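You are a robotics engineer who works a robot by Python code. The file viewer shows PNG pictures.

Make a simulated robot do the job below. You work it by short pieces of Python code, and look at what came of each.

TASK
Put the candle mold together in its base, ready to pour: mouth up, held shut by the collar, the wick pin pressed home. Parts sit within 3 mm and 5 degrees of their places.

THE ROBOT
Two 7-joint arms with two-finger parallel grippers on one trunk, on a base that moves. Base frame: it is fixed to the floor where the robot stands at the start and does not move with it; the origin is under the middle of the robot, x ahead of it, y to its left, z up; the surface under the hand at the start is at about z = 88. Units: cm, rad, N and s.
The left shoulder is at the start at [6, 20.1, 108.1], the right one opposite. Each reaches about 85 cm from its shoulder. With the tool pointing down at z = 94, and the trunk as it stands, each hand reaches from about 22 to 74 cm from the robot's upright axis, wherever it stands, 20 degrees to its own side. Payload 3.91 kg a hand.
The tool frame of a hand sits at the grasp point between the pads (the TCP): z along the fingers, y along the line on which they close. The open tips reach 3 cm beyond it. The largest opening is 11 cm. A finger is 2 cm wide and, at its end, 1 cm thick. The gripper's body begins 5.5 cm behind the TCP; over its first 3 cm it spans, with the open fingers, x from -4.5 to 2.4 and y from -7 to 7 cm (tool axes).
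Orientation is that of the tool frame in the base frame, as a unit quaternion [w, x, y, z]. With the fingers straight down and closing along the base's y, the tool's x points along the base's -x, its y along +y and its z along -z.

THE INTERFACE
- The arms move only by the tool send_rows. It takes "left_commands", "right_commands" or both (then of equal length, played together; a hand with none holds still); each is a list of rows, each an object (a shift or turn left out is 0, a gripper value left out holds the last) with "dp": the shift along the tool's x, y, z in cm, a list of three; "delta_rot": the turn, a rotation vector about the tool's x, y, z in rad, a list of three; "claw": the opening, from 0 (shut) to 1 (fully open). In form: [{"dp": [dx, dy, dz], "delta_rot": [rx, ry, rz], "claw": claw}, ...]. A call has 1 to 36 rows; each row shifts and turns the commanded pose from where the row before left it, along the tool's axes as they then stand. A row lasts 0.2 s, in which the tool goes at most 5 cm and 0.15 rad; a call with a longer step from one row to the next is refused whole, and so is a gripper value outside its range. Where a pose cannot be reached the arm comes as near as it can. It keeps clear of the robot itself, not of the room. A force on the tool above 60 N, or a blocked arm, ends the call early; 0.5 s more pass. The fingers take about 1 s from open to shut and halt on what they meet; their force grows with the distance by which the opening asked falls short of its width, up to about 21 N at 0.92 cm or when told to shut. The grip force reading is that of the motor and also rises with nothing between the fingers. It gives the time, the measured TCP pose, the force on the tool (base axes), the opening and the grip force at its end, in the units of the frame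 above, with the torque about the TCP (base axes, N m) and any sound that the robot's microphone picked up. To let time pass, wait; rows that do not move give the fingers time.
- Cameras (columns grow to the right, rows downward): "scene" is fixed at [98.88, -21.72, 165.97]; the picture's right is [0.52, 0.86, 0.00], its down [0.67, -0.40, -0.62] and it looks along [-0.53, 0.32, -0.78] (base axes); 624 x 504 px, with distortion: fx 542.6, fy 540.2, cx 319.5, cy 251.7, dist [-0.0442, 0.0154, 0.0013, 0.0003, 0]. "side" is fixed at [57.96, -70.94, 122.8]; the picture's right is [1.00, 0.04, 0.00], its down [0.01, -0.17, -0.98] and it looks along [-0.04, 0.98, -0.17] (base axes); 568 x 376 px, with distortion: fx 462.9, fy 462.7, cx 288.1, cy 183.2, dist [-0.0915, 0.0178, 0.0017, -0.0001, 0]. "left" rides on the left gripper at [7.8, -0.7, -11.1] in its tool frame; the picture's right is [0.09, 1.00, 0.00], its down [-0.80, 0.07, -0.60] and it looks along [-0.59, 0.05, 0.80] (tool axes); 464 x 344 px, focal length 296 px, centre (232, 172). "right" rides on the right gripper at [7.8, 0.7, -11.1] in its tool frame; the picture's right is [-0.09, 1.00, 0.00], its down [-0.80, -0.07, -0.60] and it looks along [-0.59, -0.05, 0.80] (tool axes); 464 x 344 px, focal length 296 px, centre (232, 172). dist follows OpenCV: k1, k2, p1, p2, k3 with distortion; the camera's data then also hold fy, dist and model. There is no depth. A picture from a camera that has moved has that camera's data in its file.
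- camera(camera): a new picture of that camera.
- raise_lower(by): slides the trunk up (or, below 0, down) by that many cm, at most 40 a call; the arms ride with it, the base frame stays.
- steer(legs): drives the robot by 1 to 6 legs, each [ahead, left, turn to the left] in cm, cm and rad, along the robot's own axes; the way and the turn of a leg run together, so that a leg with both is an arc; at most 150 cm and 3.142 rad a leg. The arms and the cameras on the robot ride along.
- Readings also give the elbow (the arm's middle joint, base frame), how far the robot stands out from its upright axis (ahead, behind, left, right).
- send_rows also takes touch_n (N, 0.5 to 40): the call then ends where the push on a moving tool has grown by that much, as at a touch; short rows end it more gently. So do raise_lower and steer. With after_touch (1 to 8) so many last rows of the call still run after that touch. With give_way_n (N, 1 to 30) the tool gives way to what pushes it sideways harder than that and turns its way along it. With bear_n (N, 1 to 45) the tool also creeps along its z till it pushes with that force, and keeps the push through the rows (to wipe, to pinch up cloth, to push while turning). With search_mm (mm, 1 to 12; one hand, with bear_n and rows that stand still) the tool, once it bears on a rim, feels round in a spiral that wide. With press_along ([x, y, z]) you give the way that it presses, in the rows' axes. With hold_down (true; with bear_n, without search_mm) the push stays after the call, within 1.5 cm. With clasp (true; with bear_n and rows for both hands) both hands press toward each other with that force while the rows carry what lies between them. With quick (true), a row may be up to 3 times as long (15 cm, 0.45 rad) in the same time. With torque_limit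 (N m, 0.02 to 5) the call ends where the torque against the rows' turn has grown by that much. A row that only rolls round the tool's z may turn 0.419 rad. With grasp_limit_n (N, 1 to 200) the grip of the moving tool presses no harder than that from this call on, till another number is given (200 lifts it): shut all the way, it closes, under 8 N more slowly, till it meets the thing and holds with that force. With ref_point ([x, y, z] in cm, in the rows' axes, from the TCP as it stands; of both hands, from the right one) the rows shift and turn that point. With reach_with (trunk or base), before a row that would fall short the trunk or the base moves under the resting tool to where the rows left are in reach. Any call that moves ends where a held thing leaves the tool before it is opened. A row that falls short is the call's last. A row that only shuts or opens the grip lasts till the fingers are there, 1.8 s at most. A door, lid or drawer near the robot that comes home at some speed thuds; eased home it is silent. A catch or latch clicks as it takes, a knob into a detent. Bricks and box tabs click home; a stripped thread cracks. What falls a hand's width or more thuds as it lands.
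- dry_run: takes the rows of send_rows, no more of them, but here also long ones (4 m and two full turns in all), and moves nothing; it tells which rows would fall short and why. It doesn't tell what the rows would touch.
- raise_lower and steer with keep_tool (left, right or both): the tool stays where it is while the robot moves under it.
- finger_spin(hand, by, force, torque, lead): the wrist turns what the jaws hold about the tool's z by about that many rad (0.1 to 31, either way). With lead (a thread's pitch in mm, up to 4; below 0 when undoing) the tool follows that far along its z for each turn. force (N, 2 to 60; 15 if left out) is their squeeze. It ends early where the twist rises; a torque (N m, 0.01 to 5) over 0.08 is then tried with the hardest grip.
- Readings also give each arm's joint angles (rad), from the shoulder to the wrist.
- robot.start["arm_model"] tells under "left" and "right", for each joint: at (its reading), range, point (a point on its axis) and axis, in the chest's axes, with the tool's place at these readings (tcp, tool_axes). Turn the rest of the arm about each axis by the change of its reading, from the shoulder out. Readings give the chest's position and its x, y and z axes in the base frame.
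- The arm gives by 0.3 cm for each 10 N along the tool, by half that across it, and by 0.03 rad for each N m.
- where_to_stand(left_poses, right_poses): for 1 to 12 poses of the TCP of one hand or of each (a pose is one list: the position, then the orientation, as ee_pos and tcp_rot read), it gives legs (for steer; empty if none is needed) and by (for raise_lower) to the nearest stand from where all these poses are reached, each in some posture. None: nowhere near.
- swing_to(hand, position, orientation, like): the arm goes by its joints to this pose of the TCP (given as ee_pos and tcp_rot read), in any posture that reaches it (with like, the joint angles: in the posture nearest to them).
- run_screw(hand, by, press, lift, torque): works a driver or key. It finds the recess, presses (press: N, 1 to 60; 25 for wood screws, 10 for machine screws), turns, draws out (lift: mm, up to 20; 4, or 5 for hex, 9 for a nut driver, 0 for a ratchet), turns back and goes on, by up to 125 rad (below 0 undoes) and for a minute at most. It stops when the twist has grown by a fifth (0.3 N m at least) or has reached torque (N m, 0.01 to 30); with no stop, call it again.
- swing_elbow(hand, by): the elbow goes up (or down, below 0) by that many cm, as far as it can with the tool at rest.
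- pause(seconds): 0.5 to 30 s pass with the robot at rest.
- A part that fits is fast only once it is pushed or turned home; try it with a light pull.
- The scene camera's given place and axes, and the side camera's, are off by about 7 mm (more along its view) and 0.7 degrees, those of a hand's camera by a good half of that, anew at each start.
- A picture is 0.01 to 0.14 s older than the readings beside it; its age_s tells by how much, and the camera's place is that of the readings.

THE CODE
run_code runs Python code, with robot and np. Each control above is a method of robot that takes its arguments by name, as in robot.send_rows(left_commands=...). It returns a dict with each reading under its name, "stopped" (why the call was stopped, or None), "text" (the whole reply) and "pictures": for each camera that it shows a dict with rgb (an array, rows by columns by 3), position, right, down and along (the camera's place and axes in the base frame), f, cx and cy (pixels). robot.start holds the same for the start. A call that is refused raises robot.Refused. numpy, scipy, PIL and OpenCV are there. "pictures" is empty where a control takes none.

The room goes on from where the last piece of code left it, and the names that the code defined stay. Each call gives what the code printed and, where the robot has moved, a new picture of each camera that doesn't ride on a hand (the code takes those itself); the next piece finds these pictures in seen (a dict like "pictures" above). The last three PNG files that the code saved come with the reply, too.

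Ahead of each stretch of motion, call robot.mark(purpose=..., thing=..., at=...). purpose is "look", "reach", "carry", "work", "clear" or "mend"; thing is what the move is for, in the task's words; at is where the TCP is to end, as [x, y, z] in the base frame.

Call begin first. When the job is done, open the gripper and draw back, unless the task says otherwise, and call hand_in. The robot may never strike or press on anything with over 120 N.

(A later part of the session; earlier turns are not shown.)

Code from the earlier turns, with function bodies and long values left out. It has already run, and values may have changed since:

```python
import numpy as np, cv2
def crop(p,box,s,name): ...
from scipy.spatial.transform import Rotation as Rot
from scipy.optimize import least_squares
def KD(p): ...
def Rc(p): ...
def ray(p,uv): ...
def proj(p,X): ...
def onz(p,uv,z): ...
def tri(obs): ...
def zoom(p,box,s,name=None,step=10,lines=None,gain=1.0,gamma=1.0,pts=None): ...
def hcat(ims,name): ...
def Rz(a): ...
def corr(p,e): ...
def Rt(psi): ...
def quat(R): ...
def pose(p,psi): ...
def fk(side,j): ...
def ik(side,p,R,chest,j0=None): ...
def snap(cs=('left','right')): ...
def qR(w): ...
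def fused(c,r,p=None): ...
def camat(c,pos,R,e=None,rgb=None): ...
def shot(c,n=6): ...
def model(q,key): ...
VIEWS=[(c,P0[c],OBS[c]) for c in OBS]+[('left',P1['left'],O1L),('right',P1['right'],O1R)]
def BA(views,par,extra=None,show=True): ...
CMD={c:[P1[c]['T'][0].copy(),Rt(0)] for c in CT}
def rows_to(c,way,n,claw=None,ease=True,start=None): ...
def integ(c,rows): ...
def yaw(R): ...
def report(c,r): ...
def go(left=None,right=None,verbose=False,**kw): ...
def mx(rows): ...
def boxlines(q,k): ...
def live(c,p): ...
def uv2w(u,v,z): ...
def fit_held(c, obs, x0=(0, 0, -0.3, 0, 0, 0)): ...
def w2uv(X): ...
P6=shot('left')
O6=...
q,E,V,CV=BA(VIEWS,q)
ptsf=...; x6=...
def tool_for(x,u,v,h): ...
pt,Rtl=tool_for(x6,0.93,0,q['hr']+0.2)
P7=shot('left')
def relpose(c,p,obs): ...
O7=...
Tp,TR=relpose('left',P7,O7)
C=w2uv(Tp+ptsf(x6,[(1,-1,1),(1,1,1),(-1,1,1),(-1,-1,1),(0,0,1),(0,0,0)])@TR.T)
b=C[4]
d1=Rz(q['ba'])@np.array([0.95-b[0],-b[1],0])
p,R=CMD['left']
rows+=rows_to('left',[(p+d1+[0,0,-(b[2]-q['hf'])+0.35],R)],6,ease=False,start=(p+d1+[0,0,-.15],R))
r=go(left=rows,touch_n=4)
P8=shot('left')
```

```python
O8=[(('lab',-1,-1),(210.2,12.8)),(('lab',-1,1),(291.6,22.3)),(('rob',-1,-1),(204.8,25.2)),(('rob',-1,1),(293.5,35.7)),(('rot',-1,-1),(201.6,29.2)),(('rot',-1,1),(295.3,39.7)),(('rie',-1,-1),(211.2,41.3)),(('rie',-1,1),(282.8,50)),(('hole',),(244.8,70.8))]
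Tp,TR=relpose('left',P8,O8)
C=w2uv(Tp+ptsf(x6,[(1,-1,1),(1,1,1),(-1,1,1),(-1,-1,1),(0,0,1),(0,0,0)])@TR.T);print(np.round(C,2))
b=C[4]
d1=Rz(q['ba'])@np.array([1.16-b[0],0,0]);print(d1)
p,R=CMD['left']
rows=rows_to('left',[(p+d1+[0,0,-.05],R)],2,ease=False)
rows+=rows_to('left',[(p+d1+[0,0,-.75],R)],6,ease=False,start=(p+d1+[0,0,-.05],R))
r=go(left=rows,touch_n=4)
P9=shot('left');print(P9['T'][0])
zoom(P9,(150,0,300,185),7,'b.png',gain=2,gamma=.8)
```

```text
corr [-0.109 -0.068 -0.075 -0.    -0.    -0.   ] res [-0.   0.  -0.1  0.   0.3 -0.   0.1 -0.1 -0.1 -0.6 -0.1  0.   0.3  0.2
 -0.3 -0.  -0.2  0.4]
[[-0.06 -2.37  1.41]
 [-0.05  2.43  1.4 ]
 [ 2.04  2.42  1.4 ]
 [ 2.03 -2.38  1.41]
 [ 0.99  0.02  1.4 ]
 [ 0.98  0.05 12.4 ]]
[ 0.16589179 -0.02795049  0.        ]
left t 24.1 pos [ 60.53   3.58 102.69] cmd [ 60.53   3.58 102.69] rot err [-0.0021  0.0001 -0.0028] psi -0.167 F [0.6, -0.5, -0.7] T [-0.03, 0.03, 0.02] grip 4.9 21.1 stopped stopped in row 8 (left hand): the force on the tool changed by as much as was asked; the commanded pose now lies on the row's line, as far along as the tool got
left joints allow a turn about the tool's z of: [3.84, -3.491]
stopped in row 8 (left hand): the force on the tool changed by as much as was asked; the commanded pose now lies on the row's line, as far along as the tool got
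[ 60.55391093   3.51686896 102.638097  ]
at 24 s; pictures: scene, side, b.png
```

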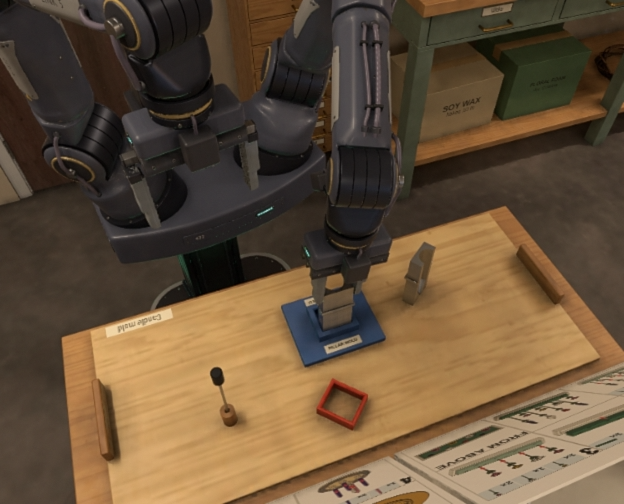

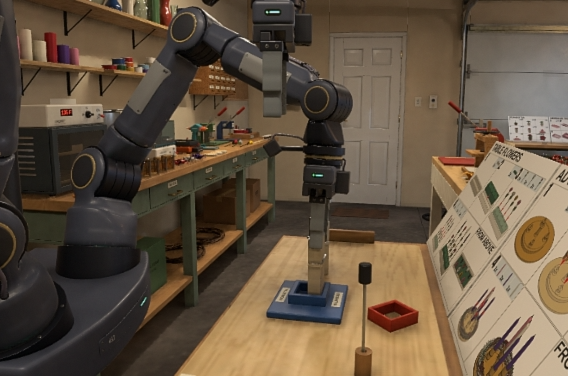

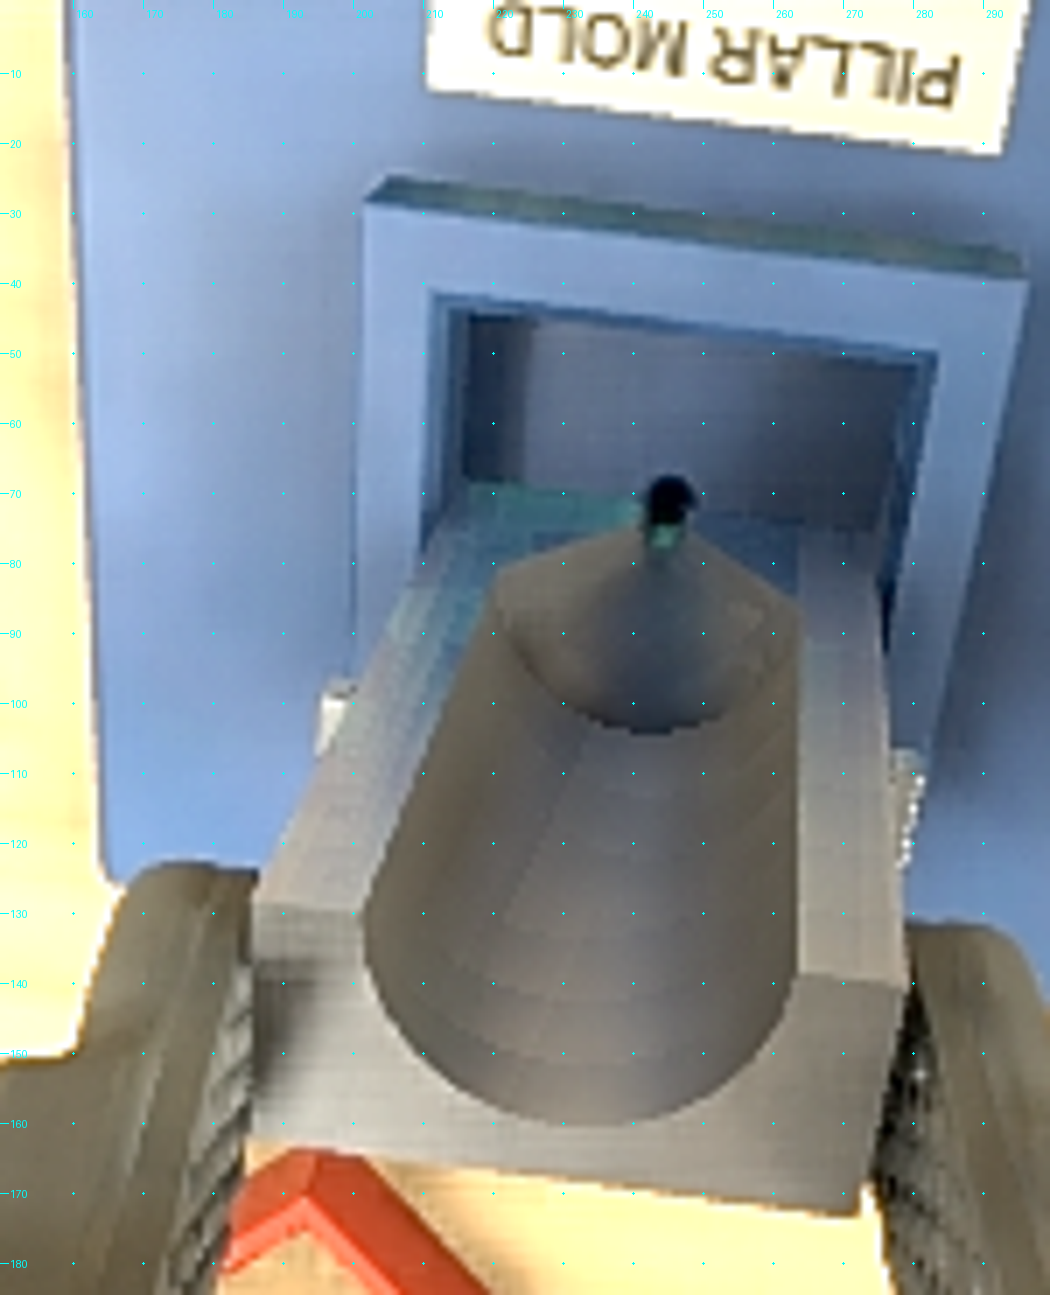

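```python
CMD['left'][0]=np.r_[(p+d1)[:2],102.63]
robot.mark(purpose='clear',thing='far mold half',at=[60.6,3.5,106.5])
r=go(left=[{'claw':7.6/11}])
P10=shot('left')
ztop=q['z0']+q['H']
aB=Rz(q['aa'])@np.array([-0.12,0,0])
rows=rows_to('left',[((60.65,3.9,106.0),CMD['left'][1]),((60.8,11,107.5),0.15),((q['ax']+aB[0],q['ay']+aB[1],ztop+5),q['aa'])],13)
print(mx(rows))
zoom(P10,(130,0,330,215),5,'a.png',gain=2,gamma=.8)
```

```text
left t 24.9 pos [ 60.58   3.37 102.67] cmd [ 60.62   3.47 102.63] rot err [-0.0019  0.0021 -0.0029] psi -0.167 F [-0.3, 0.4, -0.6] T [-0.03, 0.01, 0.01] grip 7.62 0.1 stopped None
left joints allow a turn about the tool's z of: [3.84, -3.491]
(np.float64(2.260818582602836), np.float64(0.11167371873190991))
at 25 s; pictures: scene, side, a.png
```

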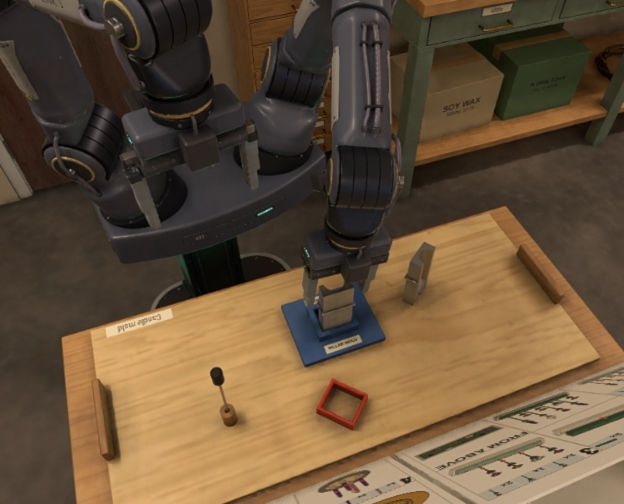

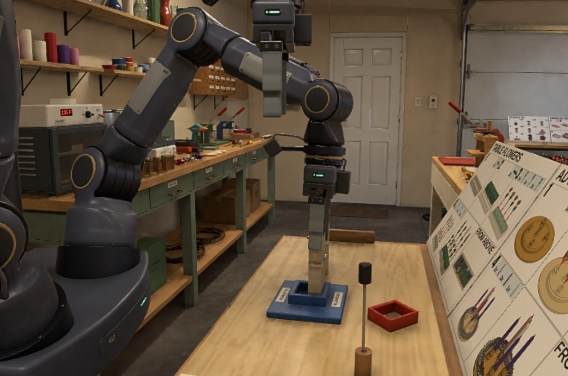

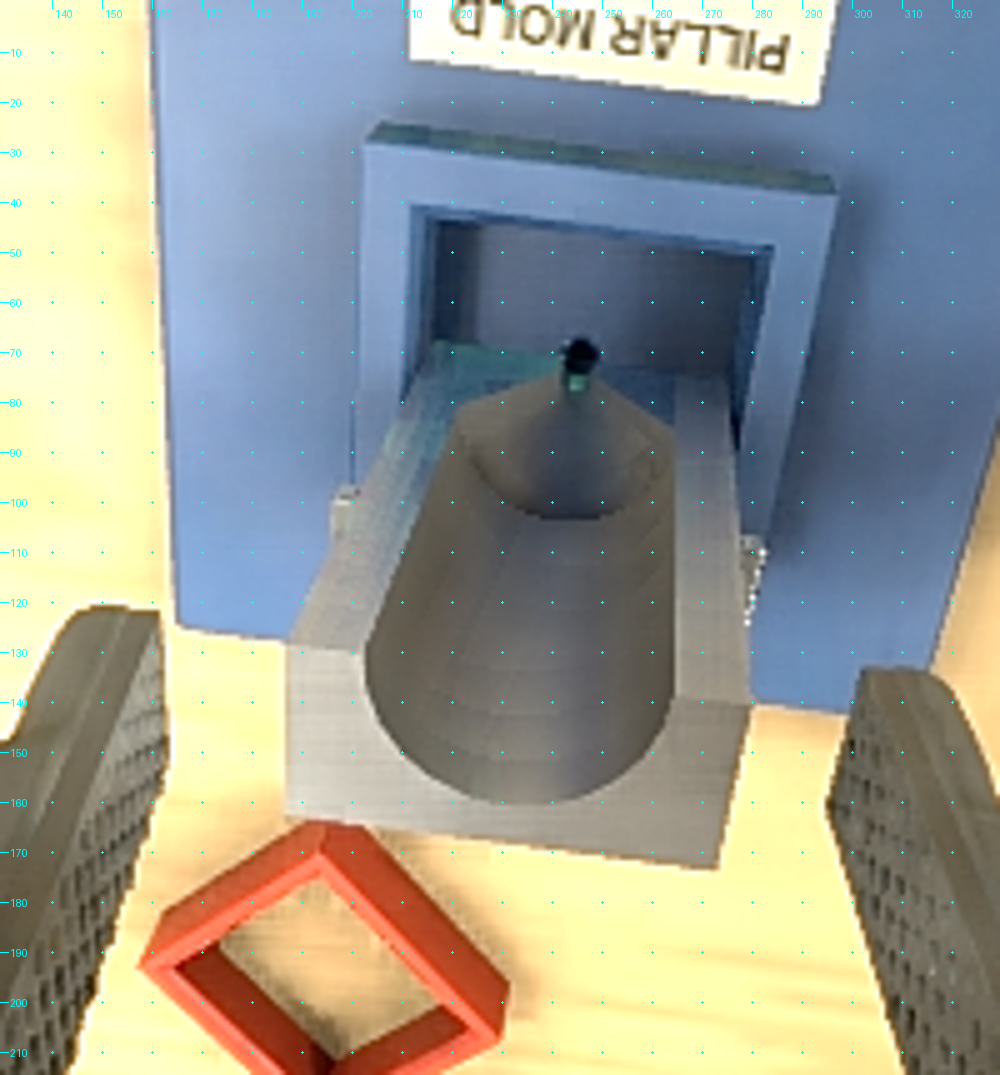

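```python
robot.mark(purpose='reach',thing='near mold half',at=[q['ax'],q['ay'],ztop-0.7])
r=go(left=rows)
P11=shot('left')
zoom(live('left',P11),(170,40,300,160),9,'a.png',lines=boxlines(q,'A'))
zoom(P11,(170,40,300,160),9,'b.png')
zoom(P10,(150,155,240,225),10,'c.png',gain=1.3)
```

```text
left t 27.9 pos [ 60.7   18.82 104.91] cmd [ 60.82  18.78 104.84] rot err [-0.0063  0.0006  0.0024] psi 0.454 F [0.4, -0.7, -0.5] T [-0.01, -0.01, 0.01] grip 7.62 0.1 stopped None
left joints allow a turn about the tool's z of: [4.014, -3.316]
at 28 s; pictures: scene, side, a.png, b.png, c.png
```

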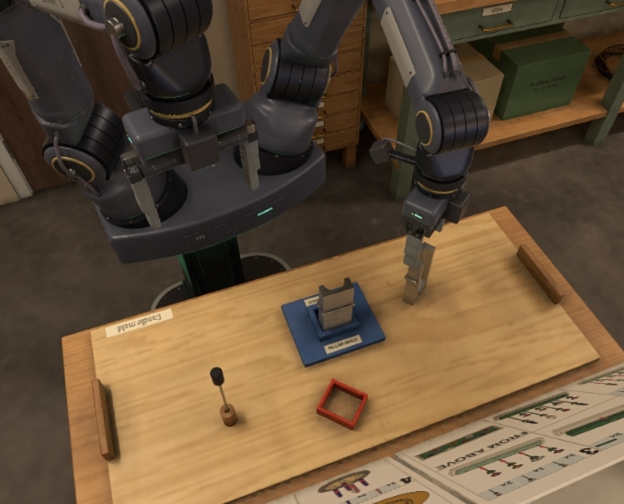

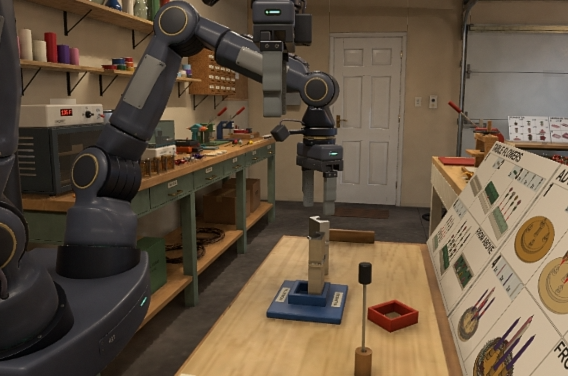

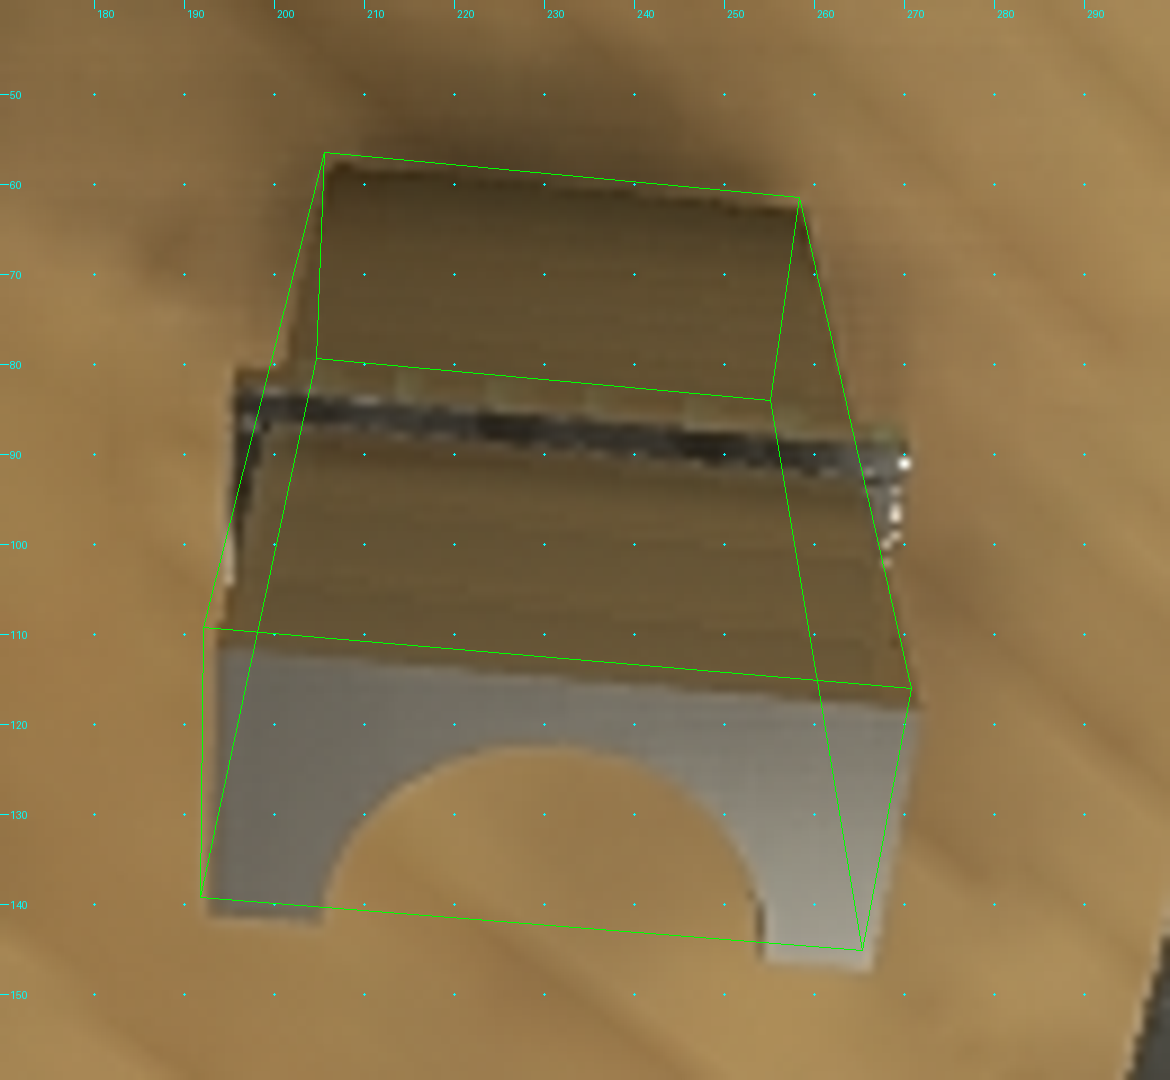

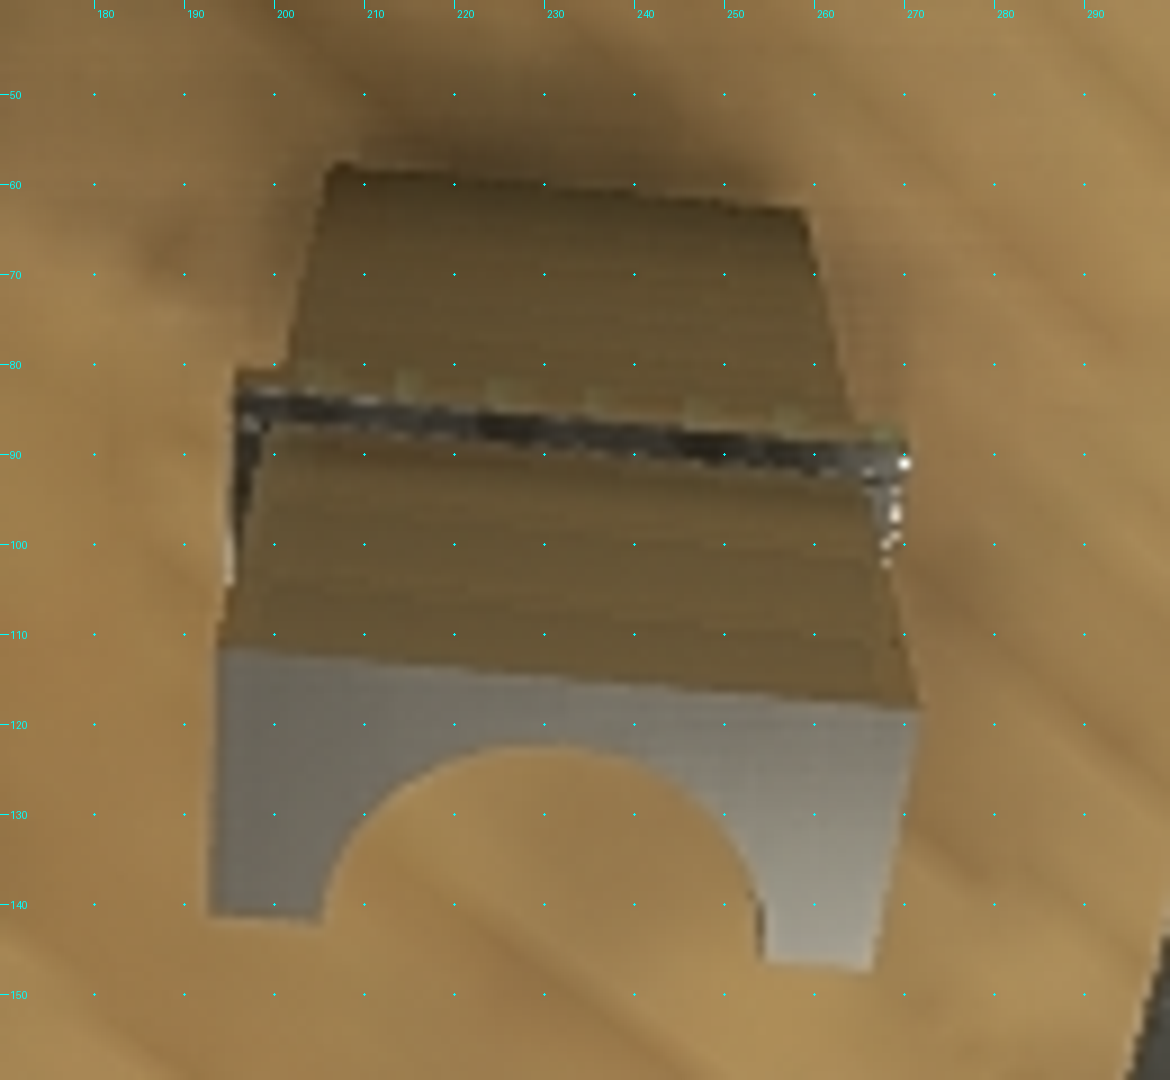

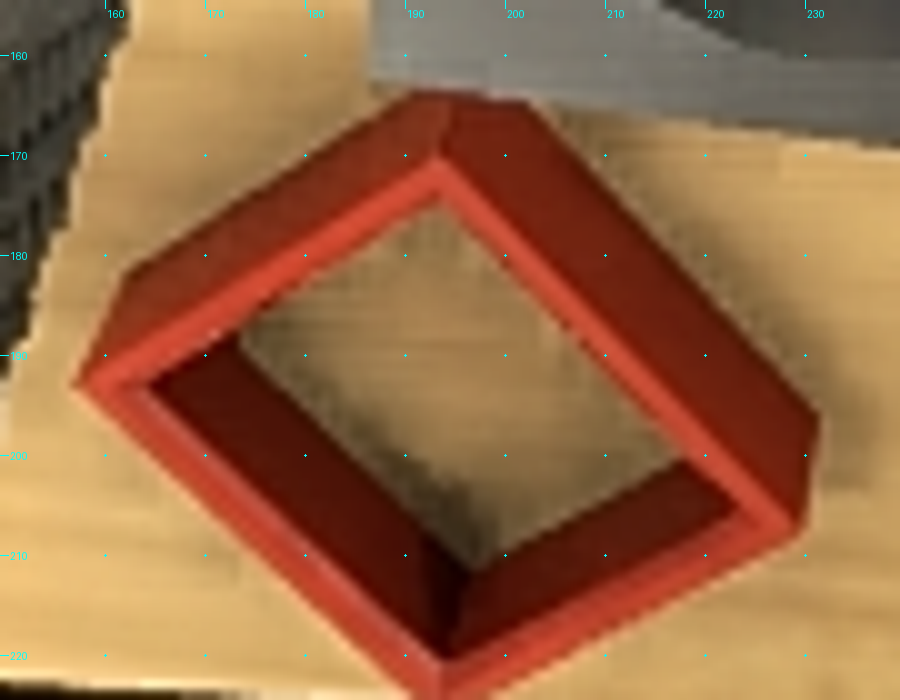

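```python
O11=[(('A',-1,-1,0),(206,57.6)),(('A',-1,1,0),(259,62.7)),(('A',-1,-1,1),(193.6,111.6)),(('A',-1,1,1),(271.8,118.4)),(('A',1,-1,1),(192.7,141.4)),(('A',1,1,1),(266.4,147.5))]
VIEWS+=[('left',P7,O7),('left',P8,O8),('left',P11,O11)]
q,E,V,CV=BA(VIEWS,q)
# rib height
cam=CV[-1];hs=np.linspace(.55,.7,61);e=[np.linalg.norm(proj(cam,model(q,('A',-1,-1,h)))[0]-(198.8,86.8)) for h in hs];print('rib top',hs[np.argmin(e)]*q['H'],min(e))
```

```text
z0=88.860(0.218) bx=59.145(0.052) by=3.501(0.040) ba=-0.166(0.002) bi_u=2.148(0.021) bi_v=2.463(0.023) bo_u=3.090(0.015) bo_v=3.381(0.014) hp=1.181(0.042) hr=2.709(0.049) hf=1.107(0.073) l1=3.967(0.017) l2=5.435(0.021) lv=3.039(0.013) ax=60.938(0.051) ay=18.874(0.046) aa=0.451(0.005) Bx=76.543(0.059) By=23.326(0.059) Ba=0.906(0.005) W=4.786(0.022) T=2.095(0.020) H=10.992(0.046) cx=72.189(0.062) cy=-2.606(0.051) ca=0.584(0.005) co=2.937(0.020) co2=2.625(0.019) ci=2.401(0.036) ci2=2.151(0.048) ch=1.899(0.046) px=65.657(0.081) py=-17.918(0.077) ph=3.389(0.071) kx=65.427(0.084) ky=-17.640(0.078) kh=14.742(0.081) cham=0.134(0.048) cw=0.166(0.022) fw=0.951(0.015) ft=2.984(0.204) fo=0.038(0.034)
{'scene': [-0.0292, -0.0659, -0.2243, -0.0056, 0.0127, 0.0125], 'side': [0.1096, 0.0918, -0.0101, -0.0025, -0.0028, 0.0039], 'left': [-0.0145, -0.6026, -0.8093, 0.014, -0.0042, 0.0009], 'right': [0.3449, -0.1833, -0.0978, 0.0015, -0.0039, -0.0029]}
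rms 0.5519048122216282
    1 side ('rit', 1, -1) [-1.2  0.6]
2 left pose corr [ 0.035 -0.021  0.092  0.    -0.    -0.   ]
3 right pose corr [ 0.056  0.037  0.025  0.    -0.    -0.   ]
4 left pose corr [-0.016  0.05   0.026  0.     0.     0.   ]
5 right pose corr [-0.011  0.006 -0.03  -0.     0.     0.   ]
6 left pose corr [-0.006  0.027 -0.04   0.    -0.     0.   ]
7 left pose corr [ 0.028  0.004  0.032  0.    -0.     0.   ]
8 left pose corr [-0.003 -0.011 -0.003  0.     0.    -0.   ]
9 left pose corr [-0.073 -0.031 -0.03  -0.     0.    -0.   ]
10 left pose corr [-0.02  -0.062 -0.054  0.    -0.     0.   ]
rib top 7.007625861064963 0.4178731489625582
at 28 s; pictures: none, as the robot has not moved
```

```python
aB=Rz(q['aa'])@np.array([-0.05,0,0])
zgA=q['z0']+10.35
rows=rows_to('left',[((q['ax']+aB[0]+.05,q['ay']+aB[1],zgA),q['aa'])],6)+[{'claw':0.0}]
r=go(left=rows)
P12=shot('left')
robot.mark(purpose='carry',thing='near mold half',at=uv2w(-1.1,0,zgA+q['hf']).tolist())
p,R=CMD['left']
rows=rows_to('left',[(p+[0,0,2.0],R),(p+[-.6,-1.5,5.0],q['aa']-.06)],6)
if r['left_grip_width']>4.4: r=go(left=rows)
P13=shot('left')
hcat([zoom(P12,(165,60,300,215),6,gain=1.4),zoom(P13,(165,60,300,215),6,gain=1.4)],'a.png')
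```

```text
left t 30.8 pos [60.84 18.88 99.25] cmd [60.94 18.85 99.21] rot err [-0.      0.      0.0032] psi 0.454 F [-0.3, 0.0, 1.5] T [-0.09, -0.01, -0.03] grip 4.78 20.9 stopped None
left joints allow a turn about the tool's z of: [4.014, -3.316]
left t 32.5 pos [ 60.2   17.36 104.23] cmd [ 60.34  17.35 104.21] rot err [0.0031 0.0047 0.0016] psi 0.392 F [0.1, 0.6, -2.1] T [-0.01, -0.01, 0.02] grip 4.78 21.1 stopped None
left joints allow a turn about the tool's z of: [4.014, -3.316]
at 32 s; pictures: scene, side, a.png
```

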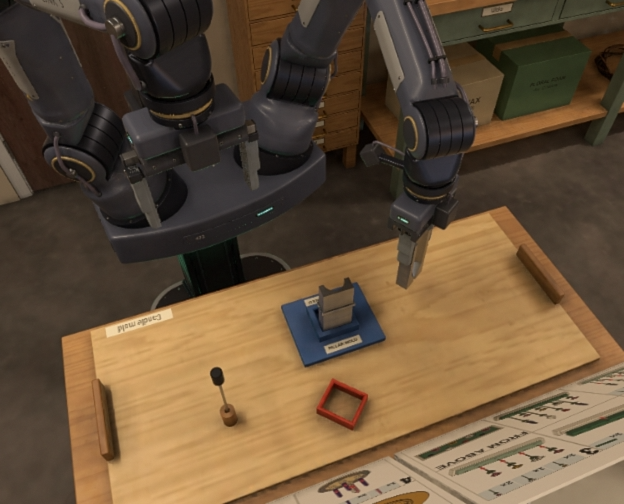

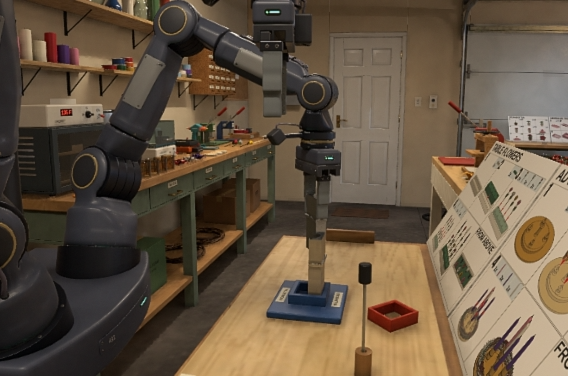

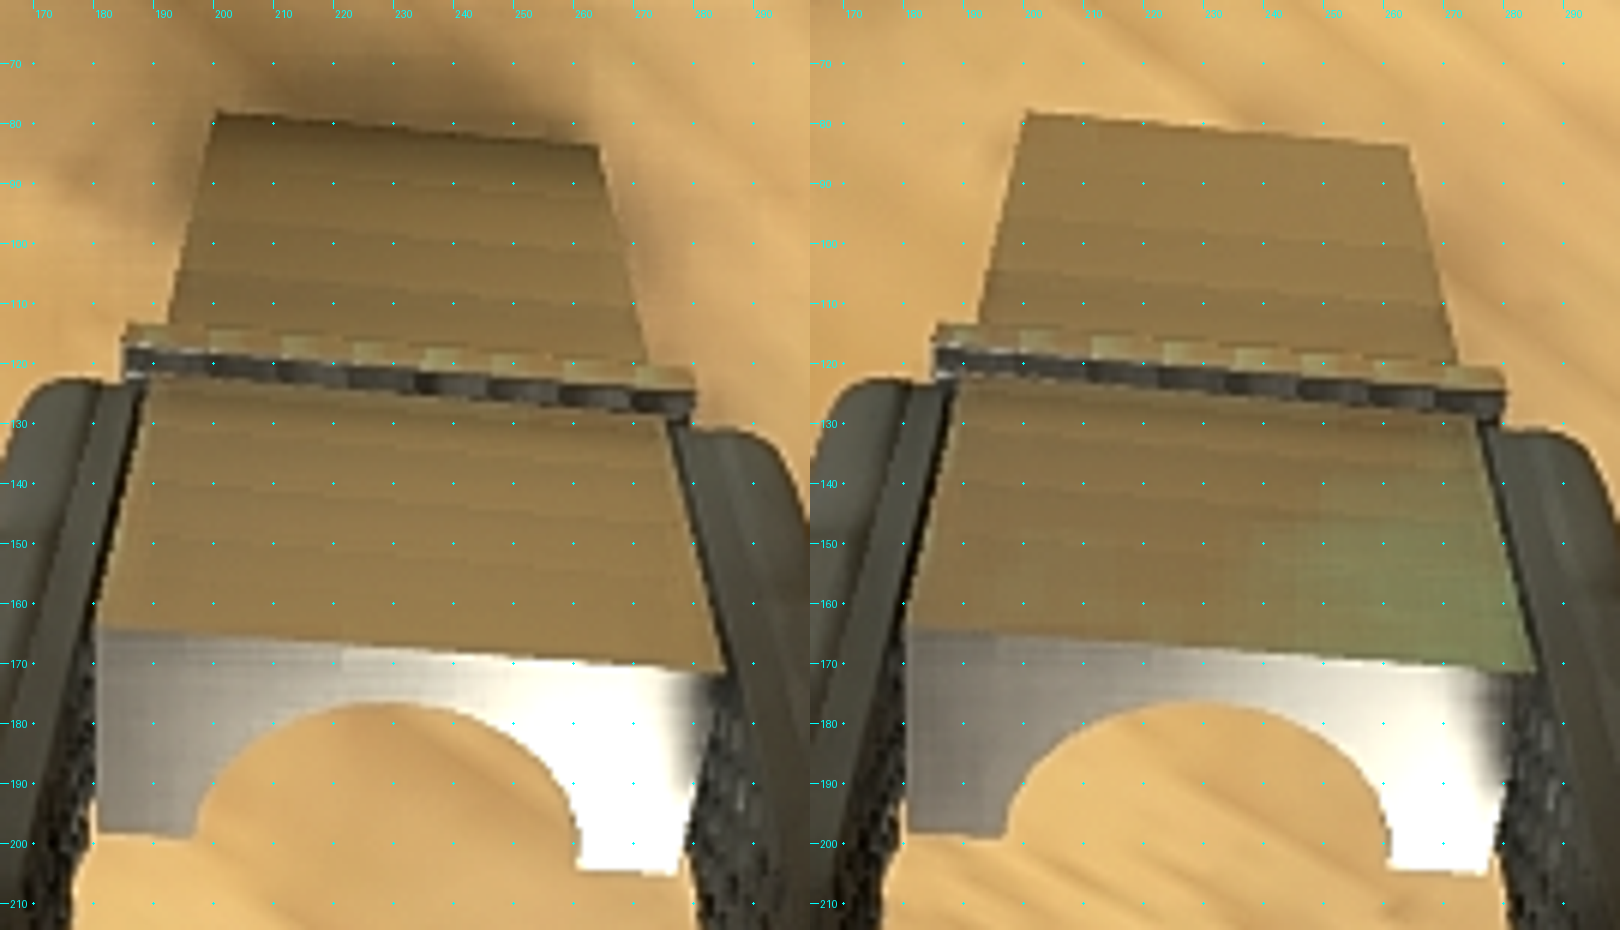

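```python
W,T,H=4.79,2.095,11.0
xA,ptsf=fit_held('left',[((1,-1,1),(200.4,77.8)),((1,1,1),(264.2,83.8)),((1,-1,0),(180.5,164.2)),((1,1,0),(285.6,171.8)),((-1,-1,0),(180.7,198.1)),((-1,1,0),(277.1,205.3))])
pt,Rtl=tool_for(xA,-1.7,0,q['hr']+1.6);print(pt)
mid=uv2w(-3.0,7.0,104.4);mid2=uv2w(-2.6,2.0,104.1)
rows=rows_to('left',[(mid,0.05),(mid2,q['ba']+.03),(pt,Rtl)],12)+[{}]
print(mx(rows[:-1]))
r=go(left=rows)
P14=shot('left')
zoom(P14,(150,0,315,235),5,'a.png',gain=1.8,gamma=.85)
```

```text
top centre [-0.21  0.02 -0.6 ] rot [ 0.0003 -0.      0.0064] bottom centre [-2.10e-01  1.00e-02  1.04e+01] res [ 0.1 -0.  -0.1 -0.  -0.  -0.3  0.   0.1  0.1  0.4 -0.1 -0.2]
[ 57.25997596   3.79934366 103.56721624]
(np.float64(1.5921091206086087), np.float64(0.07169349603876814))
left t 35.9 pos [ 57.22   3.86 103.63] cmd [ 57.26   3.8  103.57] rot err [-0.0005 -0.002   0.0016] psi -0.158 F [-0.3, 0.4, -1.9] T [0.02, 0.0, -0.02] grip 4.78 21.3 stopped None
left joints allow a turn about the tool's z of: [3.84, -3.491]
at 36 s; pictures: scene, side, a.png
```

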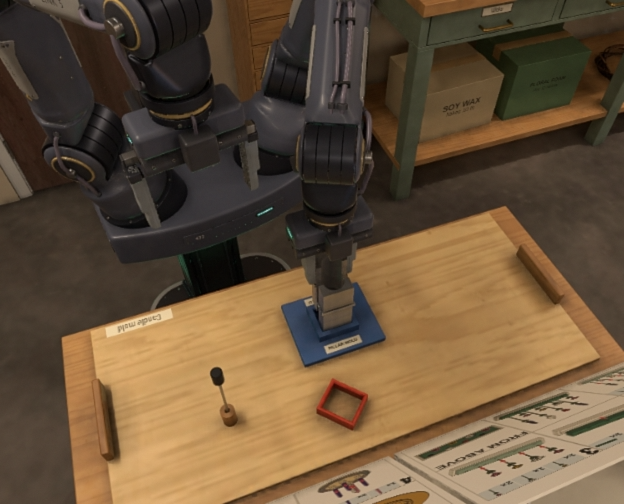

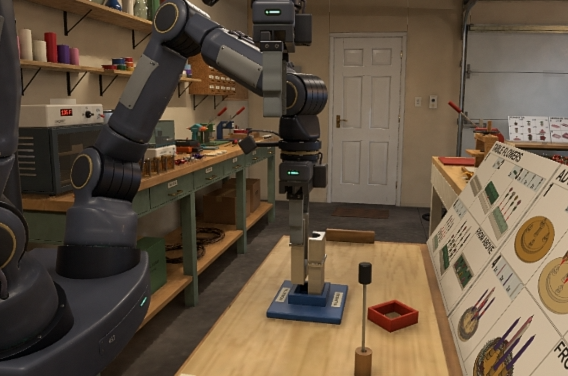

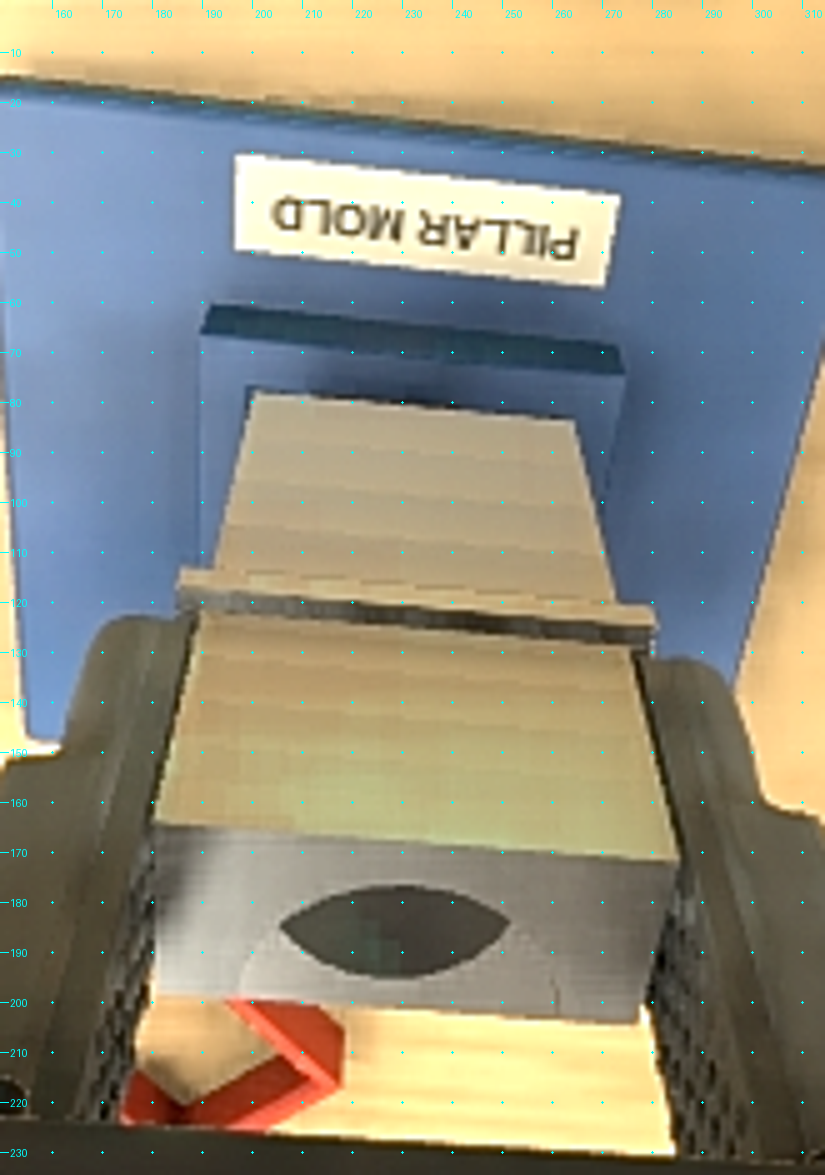

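```python
zoom(P14,(180,22,285,95),12,'a.png',gain=1.6,gamma=.85)
Q={c:shot(c) for c in('scene','side')}
zoom(Q['side'],(275,205,345,315),10,'b.png',gain=1.2)
```

```text
at 36 s; pictures: a.png, b.png
```

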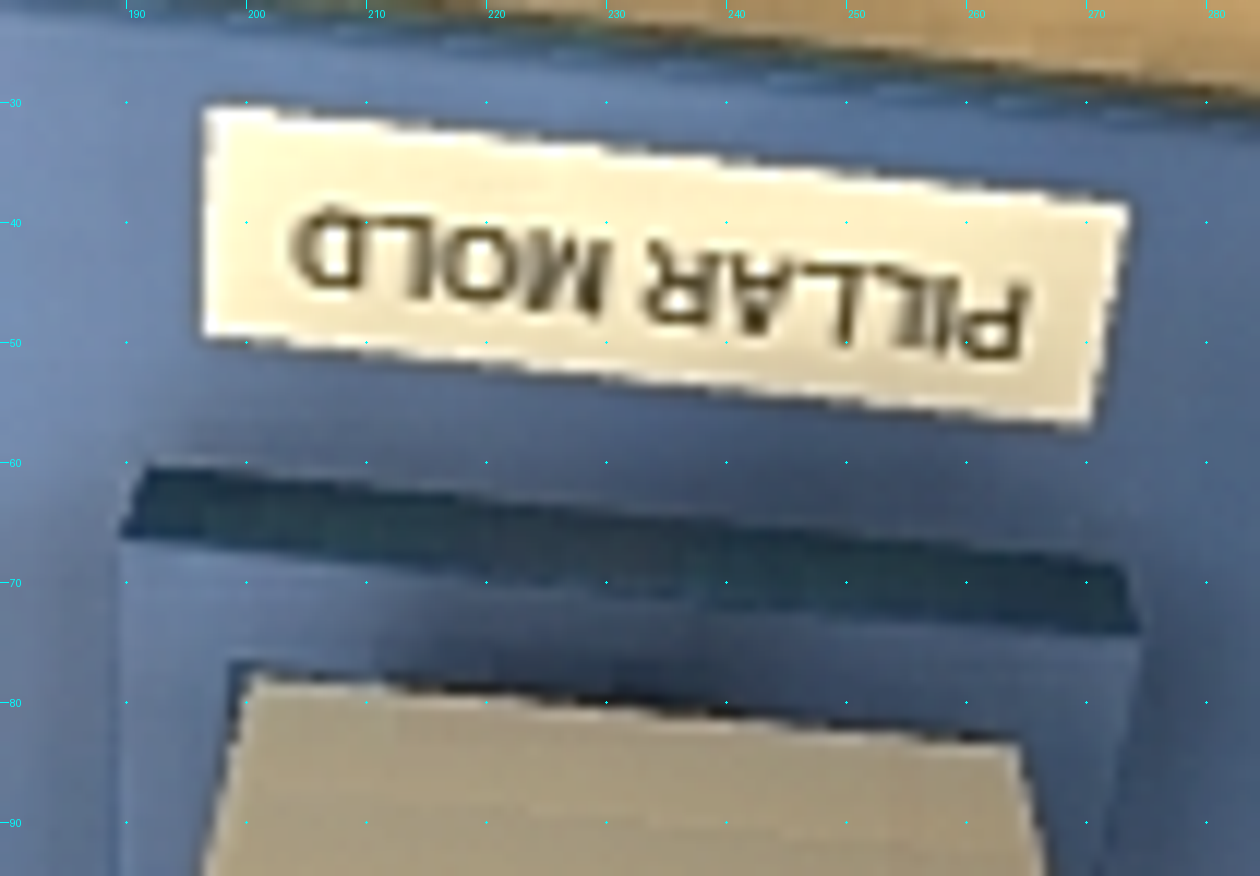

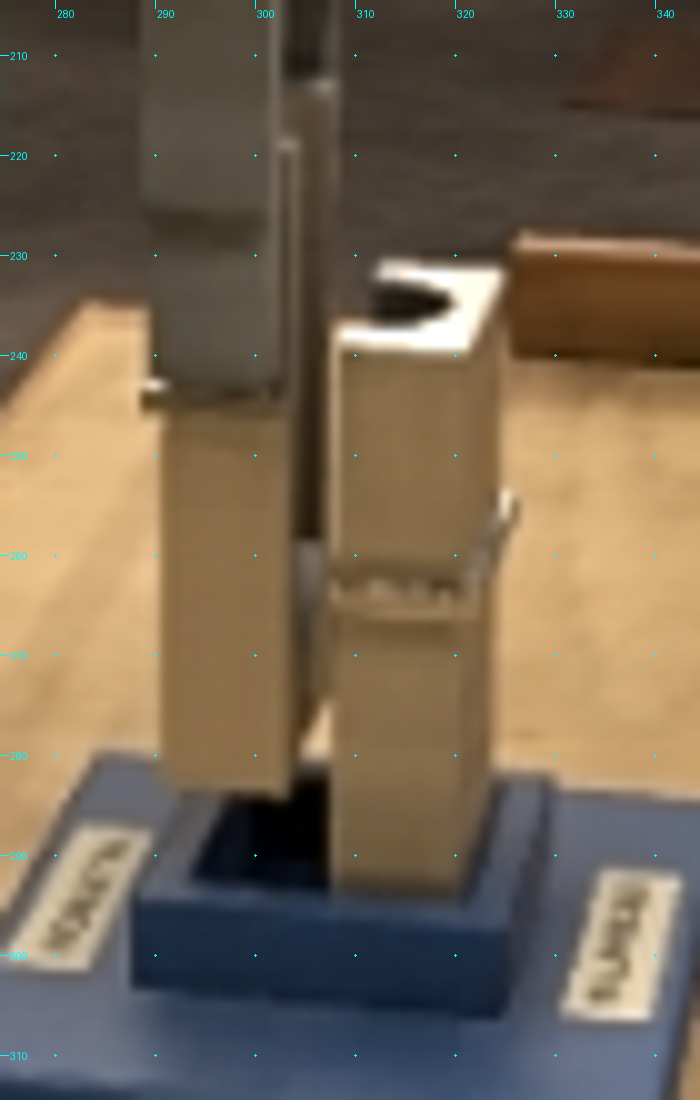

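```python
O14=[(('lab',-2,-1),(196.4,30.1)),(('lab',-2,1),(273.7,38.5)),(('lab',-1,1),(270.4,57)),(('lab',-1,-1),(196.3,49.4)),(('rob',-1,-1),(191.8,60.2)),(('rob',-1,1),(273.2,68.6)),(('rot',-1,-1),(189.4,66.2)),(('rot',-1,1),(274.7,74.3)),(('rie',-1,-1),(198.5,76.6))]
Tp,TR=relpose('left',P14,O14)
C=w2uv(Tp+ptsf(xA,[(1,-1,1),(1,1,1),(-1,1,1),(-1,-1,1),(0,0,1),(0,0,0)])@TR.T);print(np.round(C,2))
b=C[4]
d1=Rz(q['ba'])@np.array([-1.09-b[0],-b[1],0]);print(d1)
p,R=CMD['left']
p1=p+d1+[0,0,q['hr']+0.3-b[2]];p2=p+d1+[0,0,q['hf']-0.4-b[2]]
rows=rows_to('left',[(p1,R)],4,ease=False)+rows_to('left',[(p2,R)],11,ease=False,start=(p1,R))
r=go(left=rows,touch_n=5)
print('expected seat z',p[2]+q['hf']-b[2])
P15=shot('left')
Q={c:shot(c) for c in('scene','side')}
hcat([zoom(P15,(150,0,315,235),4,gain=1.6,gamma=.85),zoom(Q['side'],(275,205,345,315),9,gain=1.2)],'a.png')
```

```text
corr [-0.028 -0.066  0.    -0.     0.     0.   ] res [ 0.1 -0.3  0.1 -0.4  0.1  0.2 -0.2  0.1 -0.2 -0.  -0.6 -0.3  0.1 -0.
  0.1  0.3  0.4  0.3]
[[-2.86 -2.38  4.37]
 [-2.87  2.41  4.37]
 [-0.78  2.41  4.37]
 [-0.77 -2.38  4.37]
 [-1.82  0.02  4.37]
 [-1.84  0.02 15.37]]
[ 0.71707162 -0.1371016   0.        ]
left t 39.4 pos [ 57.96   3.77 100.47] cmd [ 57.96   3.77 100.47] rot err [-0.0023  0.0002 -0.0003] psi -0.160 F [0.0, 0.3, -0.4] T [-0.05, 0.02, -0.01] grip 4.78 20.9 stopped stopped in row 15 (left hand): the force on the tool changed by as much as was asked; the commanded pose now lies on the row's line, as far along as the tool got
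left joints allow a turn about the tool's z of: [3.84, -3.491]
stopped in row 15 (left hand): the force on the tool changed by as much as was asked; the commanded pose now lies on the row's line, as far along as the tool got
expected seat z 100.30391982566196
at 39 s; pictures: scene, side, a.png
```

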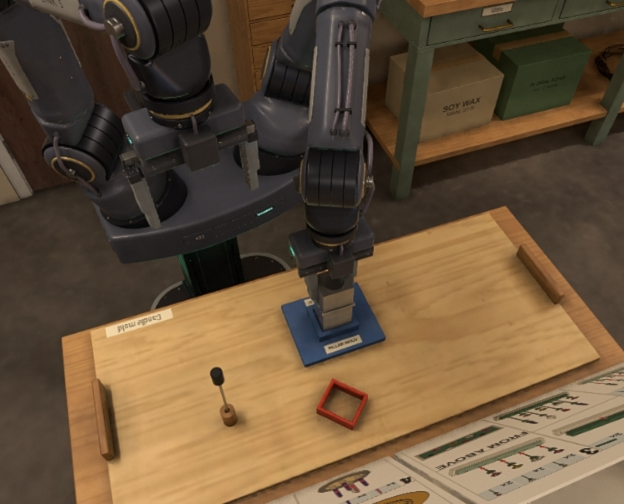

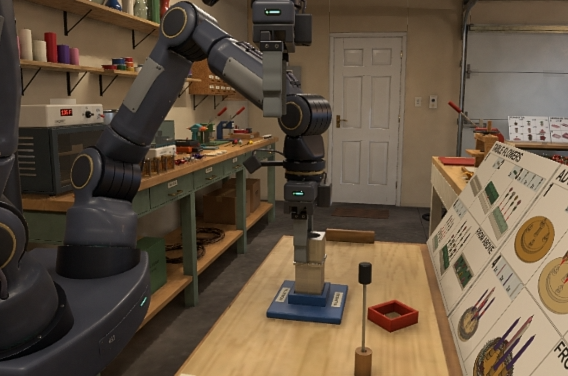

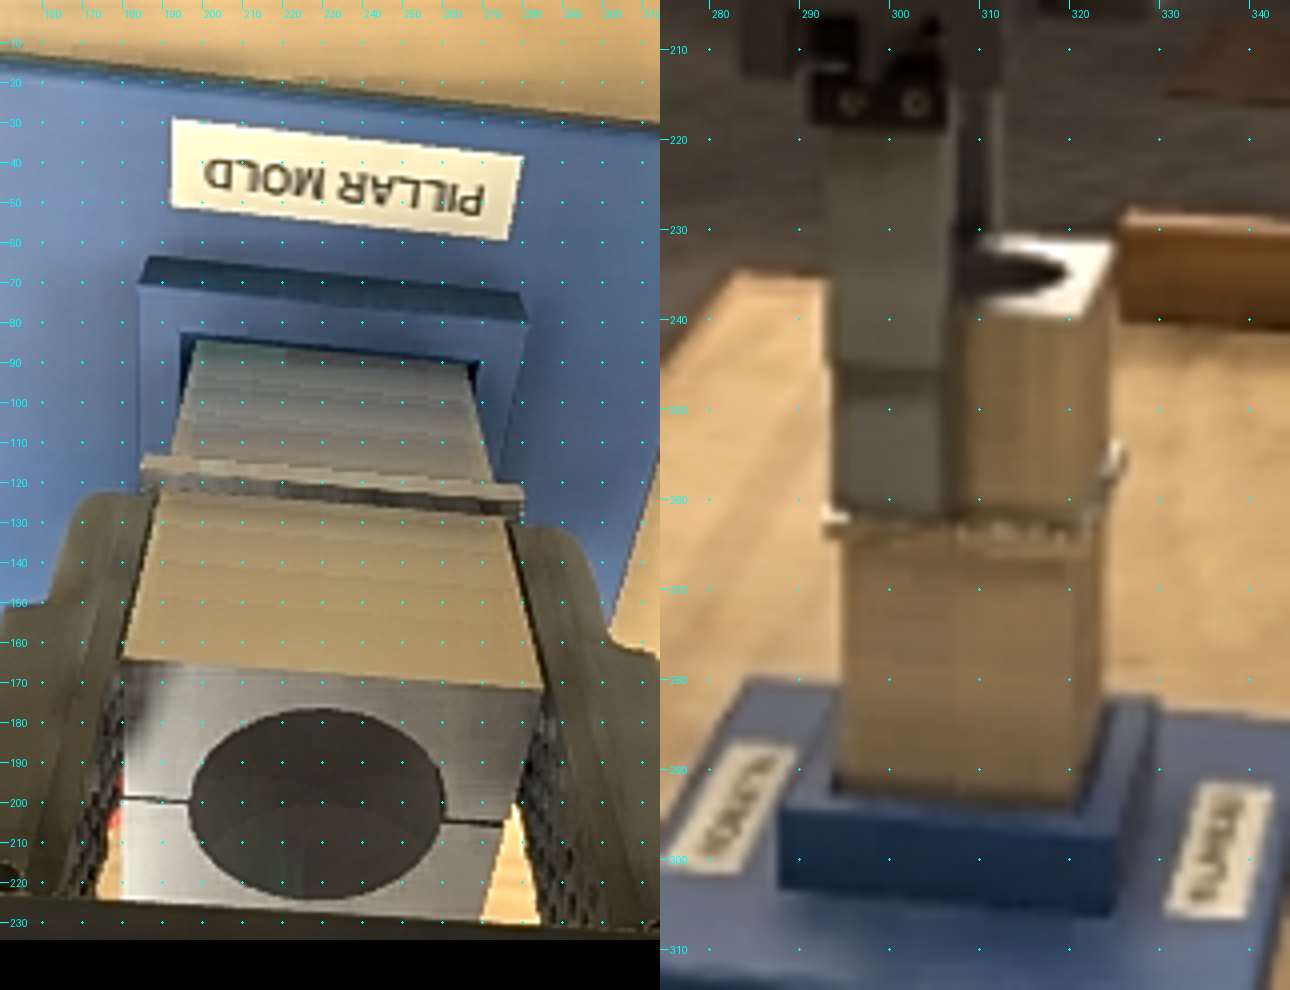

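```python
CMD['left'][0]=np.r_[p2[:2],100.4]
robot.mark(purpose='clear',thing='near mold half',at=[52,24,114])
r=go(left=[{'claw':7.6/11}])
P16=shot('left')
p,R=CMD['left']
psiC=q['ca']-np.pi/2
Lr=rows_to('left',[(p+[0,0,5.5],R),(p+[-1.5,5,9.5],-0.12),((52,24,114),0.0)],13)+[{}]*5
Rr=rows_to('right',[((65,-8,113),psiC*.55),((q['cx'],q['cy'],98.0),psiC)],18,claw=8.4/11)
print(mx(Lr[:13]),mx(Rr))
d=robot.dry_run(left_commands=Lr,right_commands=Rr)['text'];print(d)
if d.startswith('every row'):
    robot.mark(purpose='reach',thing='collar',at=[q['cx'],q['cy'],92.1])
    r=go(left=Lr,right=Rr)
    P17=shot('right')
    def collines(q):
        return [[model(q,(k,i%4,h)) for i in range(5)] for k,h in(('co',1),('co',0),('ci',1))]
    zoom(live('right',P17),(150,40,320,200),7,'a.png',lines=collines(q))
zoom(P16,(150,0,315,235),5,'b.png',gain=1.6,gamma=.85)
```

```text
left t 40.1 pos [ 57.92   3.79 100.51] cmd [ 57.98   3.66 100.4 ] rot err [-0.0023  0.0002 -0.0003] psi -0.160 F [-0.6, -0.3, -1.0] T [-0.01, 0.01, -0.03] grip 7.61 0.1 stopped None
left joints allow a turn about the tool's z of: [3.84, -3.491]
(np.float64(3.152040665326459), np.float64(0.021093715343039526)) (np.float64(2.426005833036992), np.float64(0.08381628563740254))
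every row is in reach
left t 44.8 pos [ 51.93  23.87 113.92] cmd [ 52.  24. 114.] rot err [-0.004  0.002 -0.004] psi -0.004 F [0.6, -0.4, -0.1] T [0.02, 0.02, -0.03] grip 7.61 0.1 stopped None
right t 44.8 pos [72.11 -2.62 97.96] cmd [72.19 -2.61 98.  ] rot err [-0.0026  0.0037  0.0017] psi -0.985 F [0.0, -0.9, 0.3] T [-0.01, 0.02, -0.02] grip 8.39 0.1 stopped None
left joints allow a turn about the tool's z of: [3.142, -2.793]
right joints allow a turn about the tool's z of: [2.094, -4.538]
at 45 s; pictures: scene, side, a.png, b.png
```

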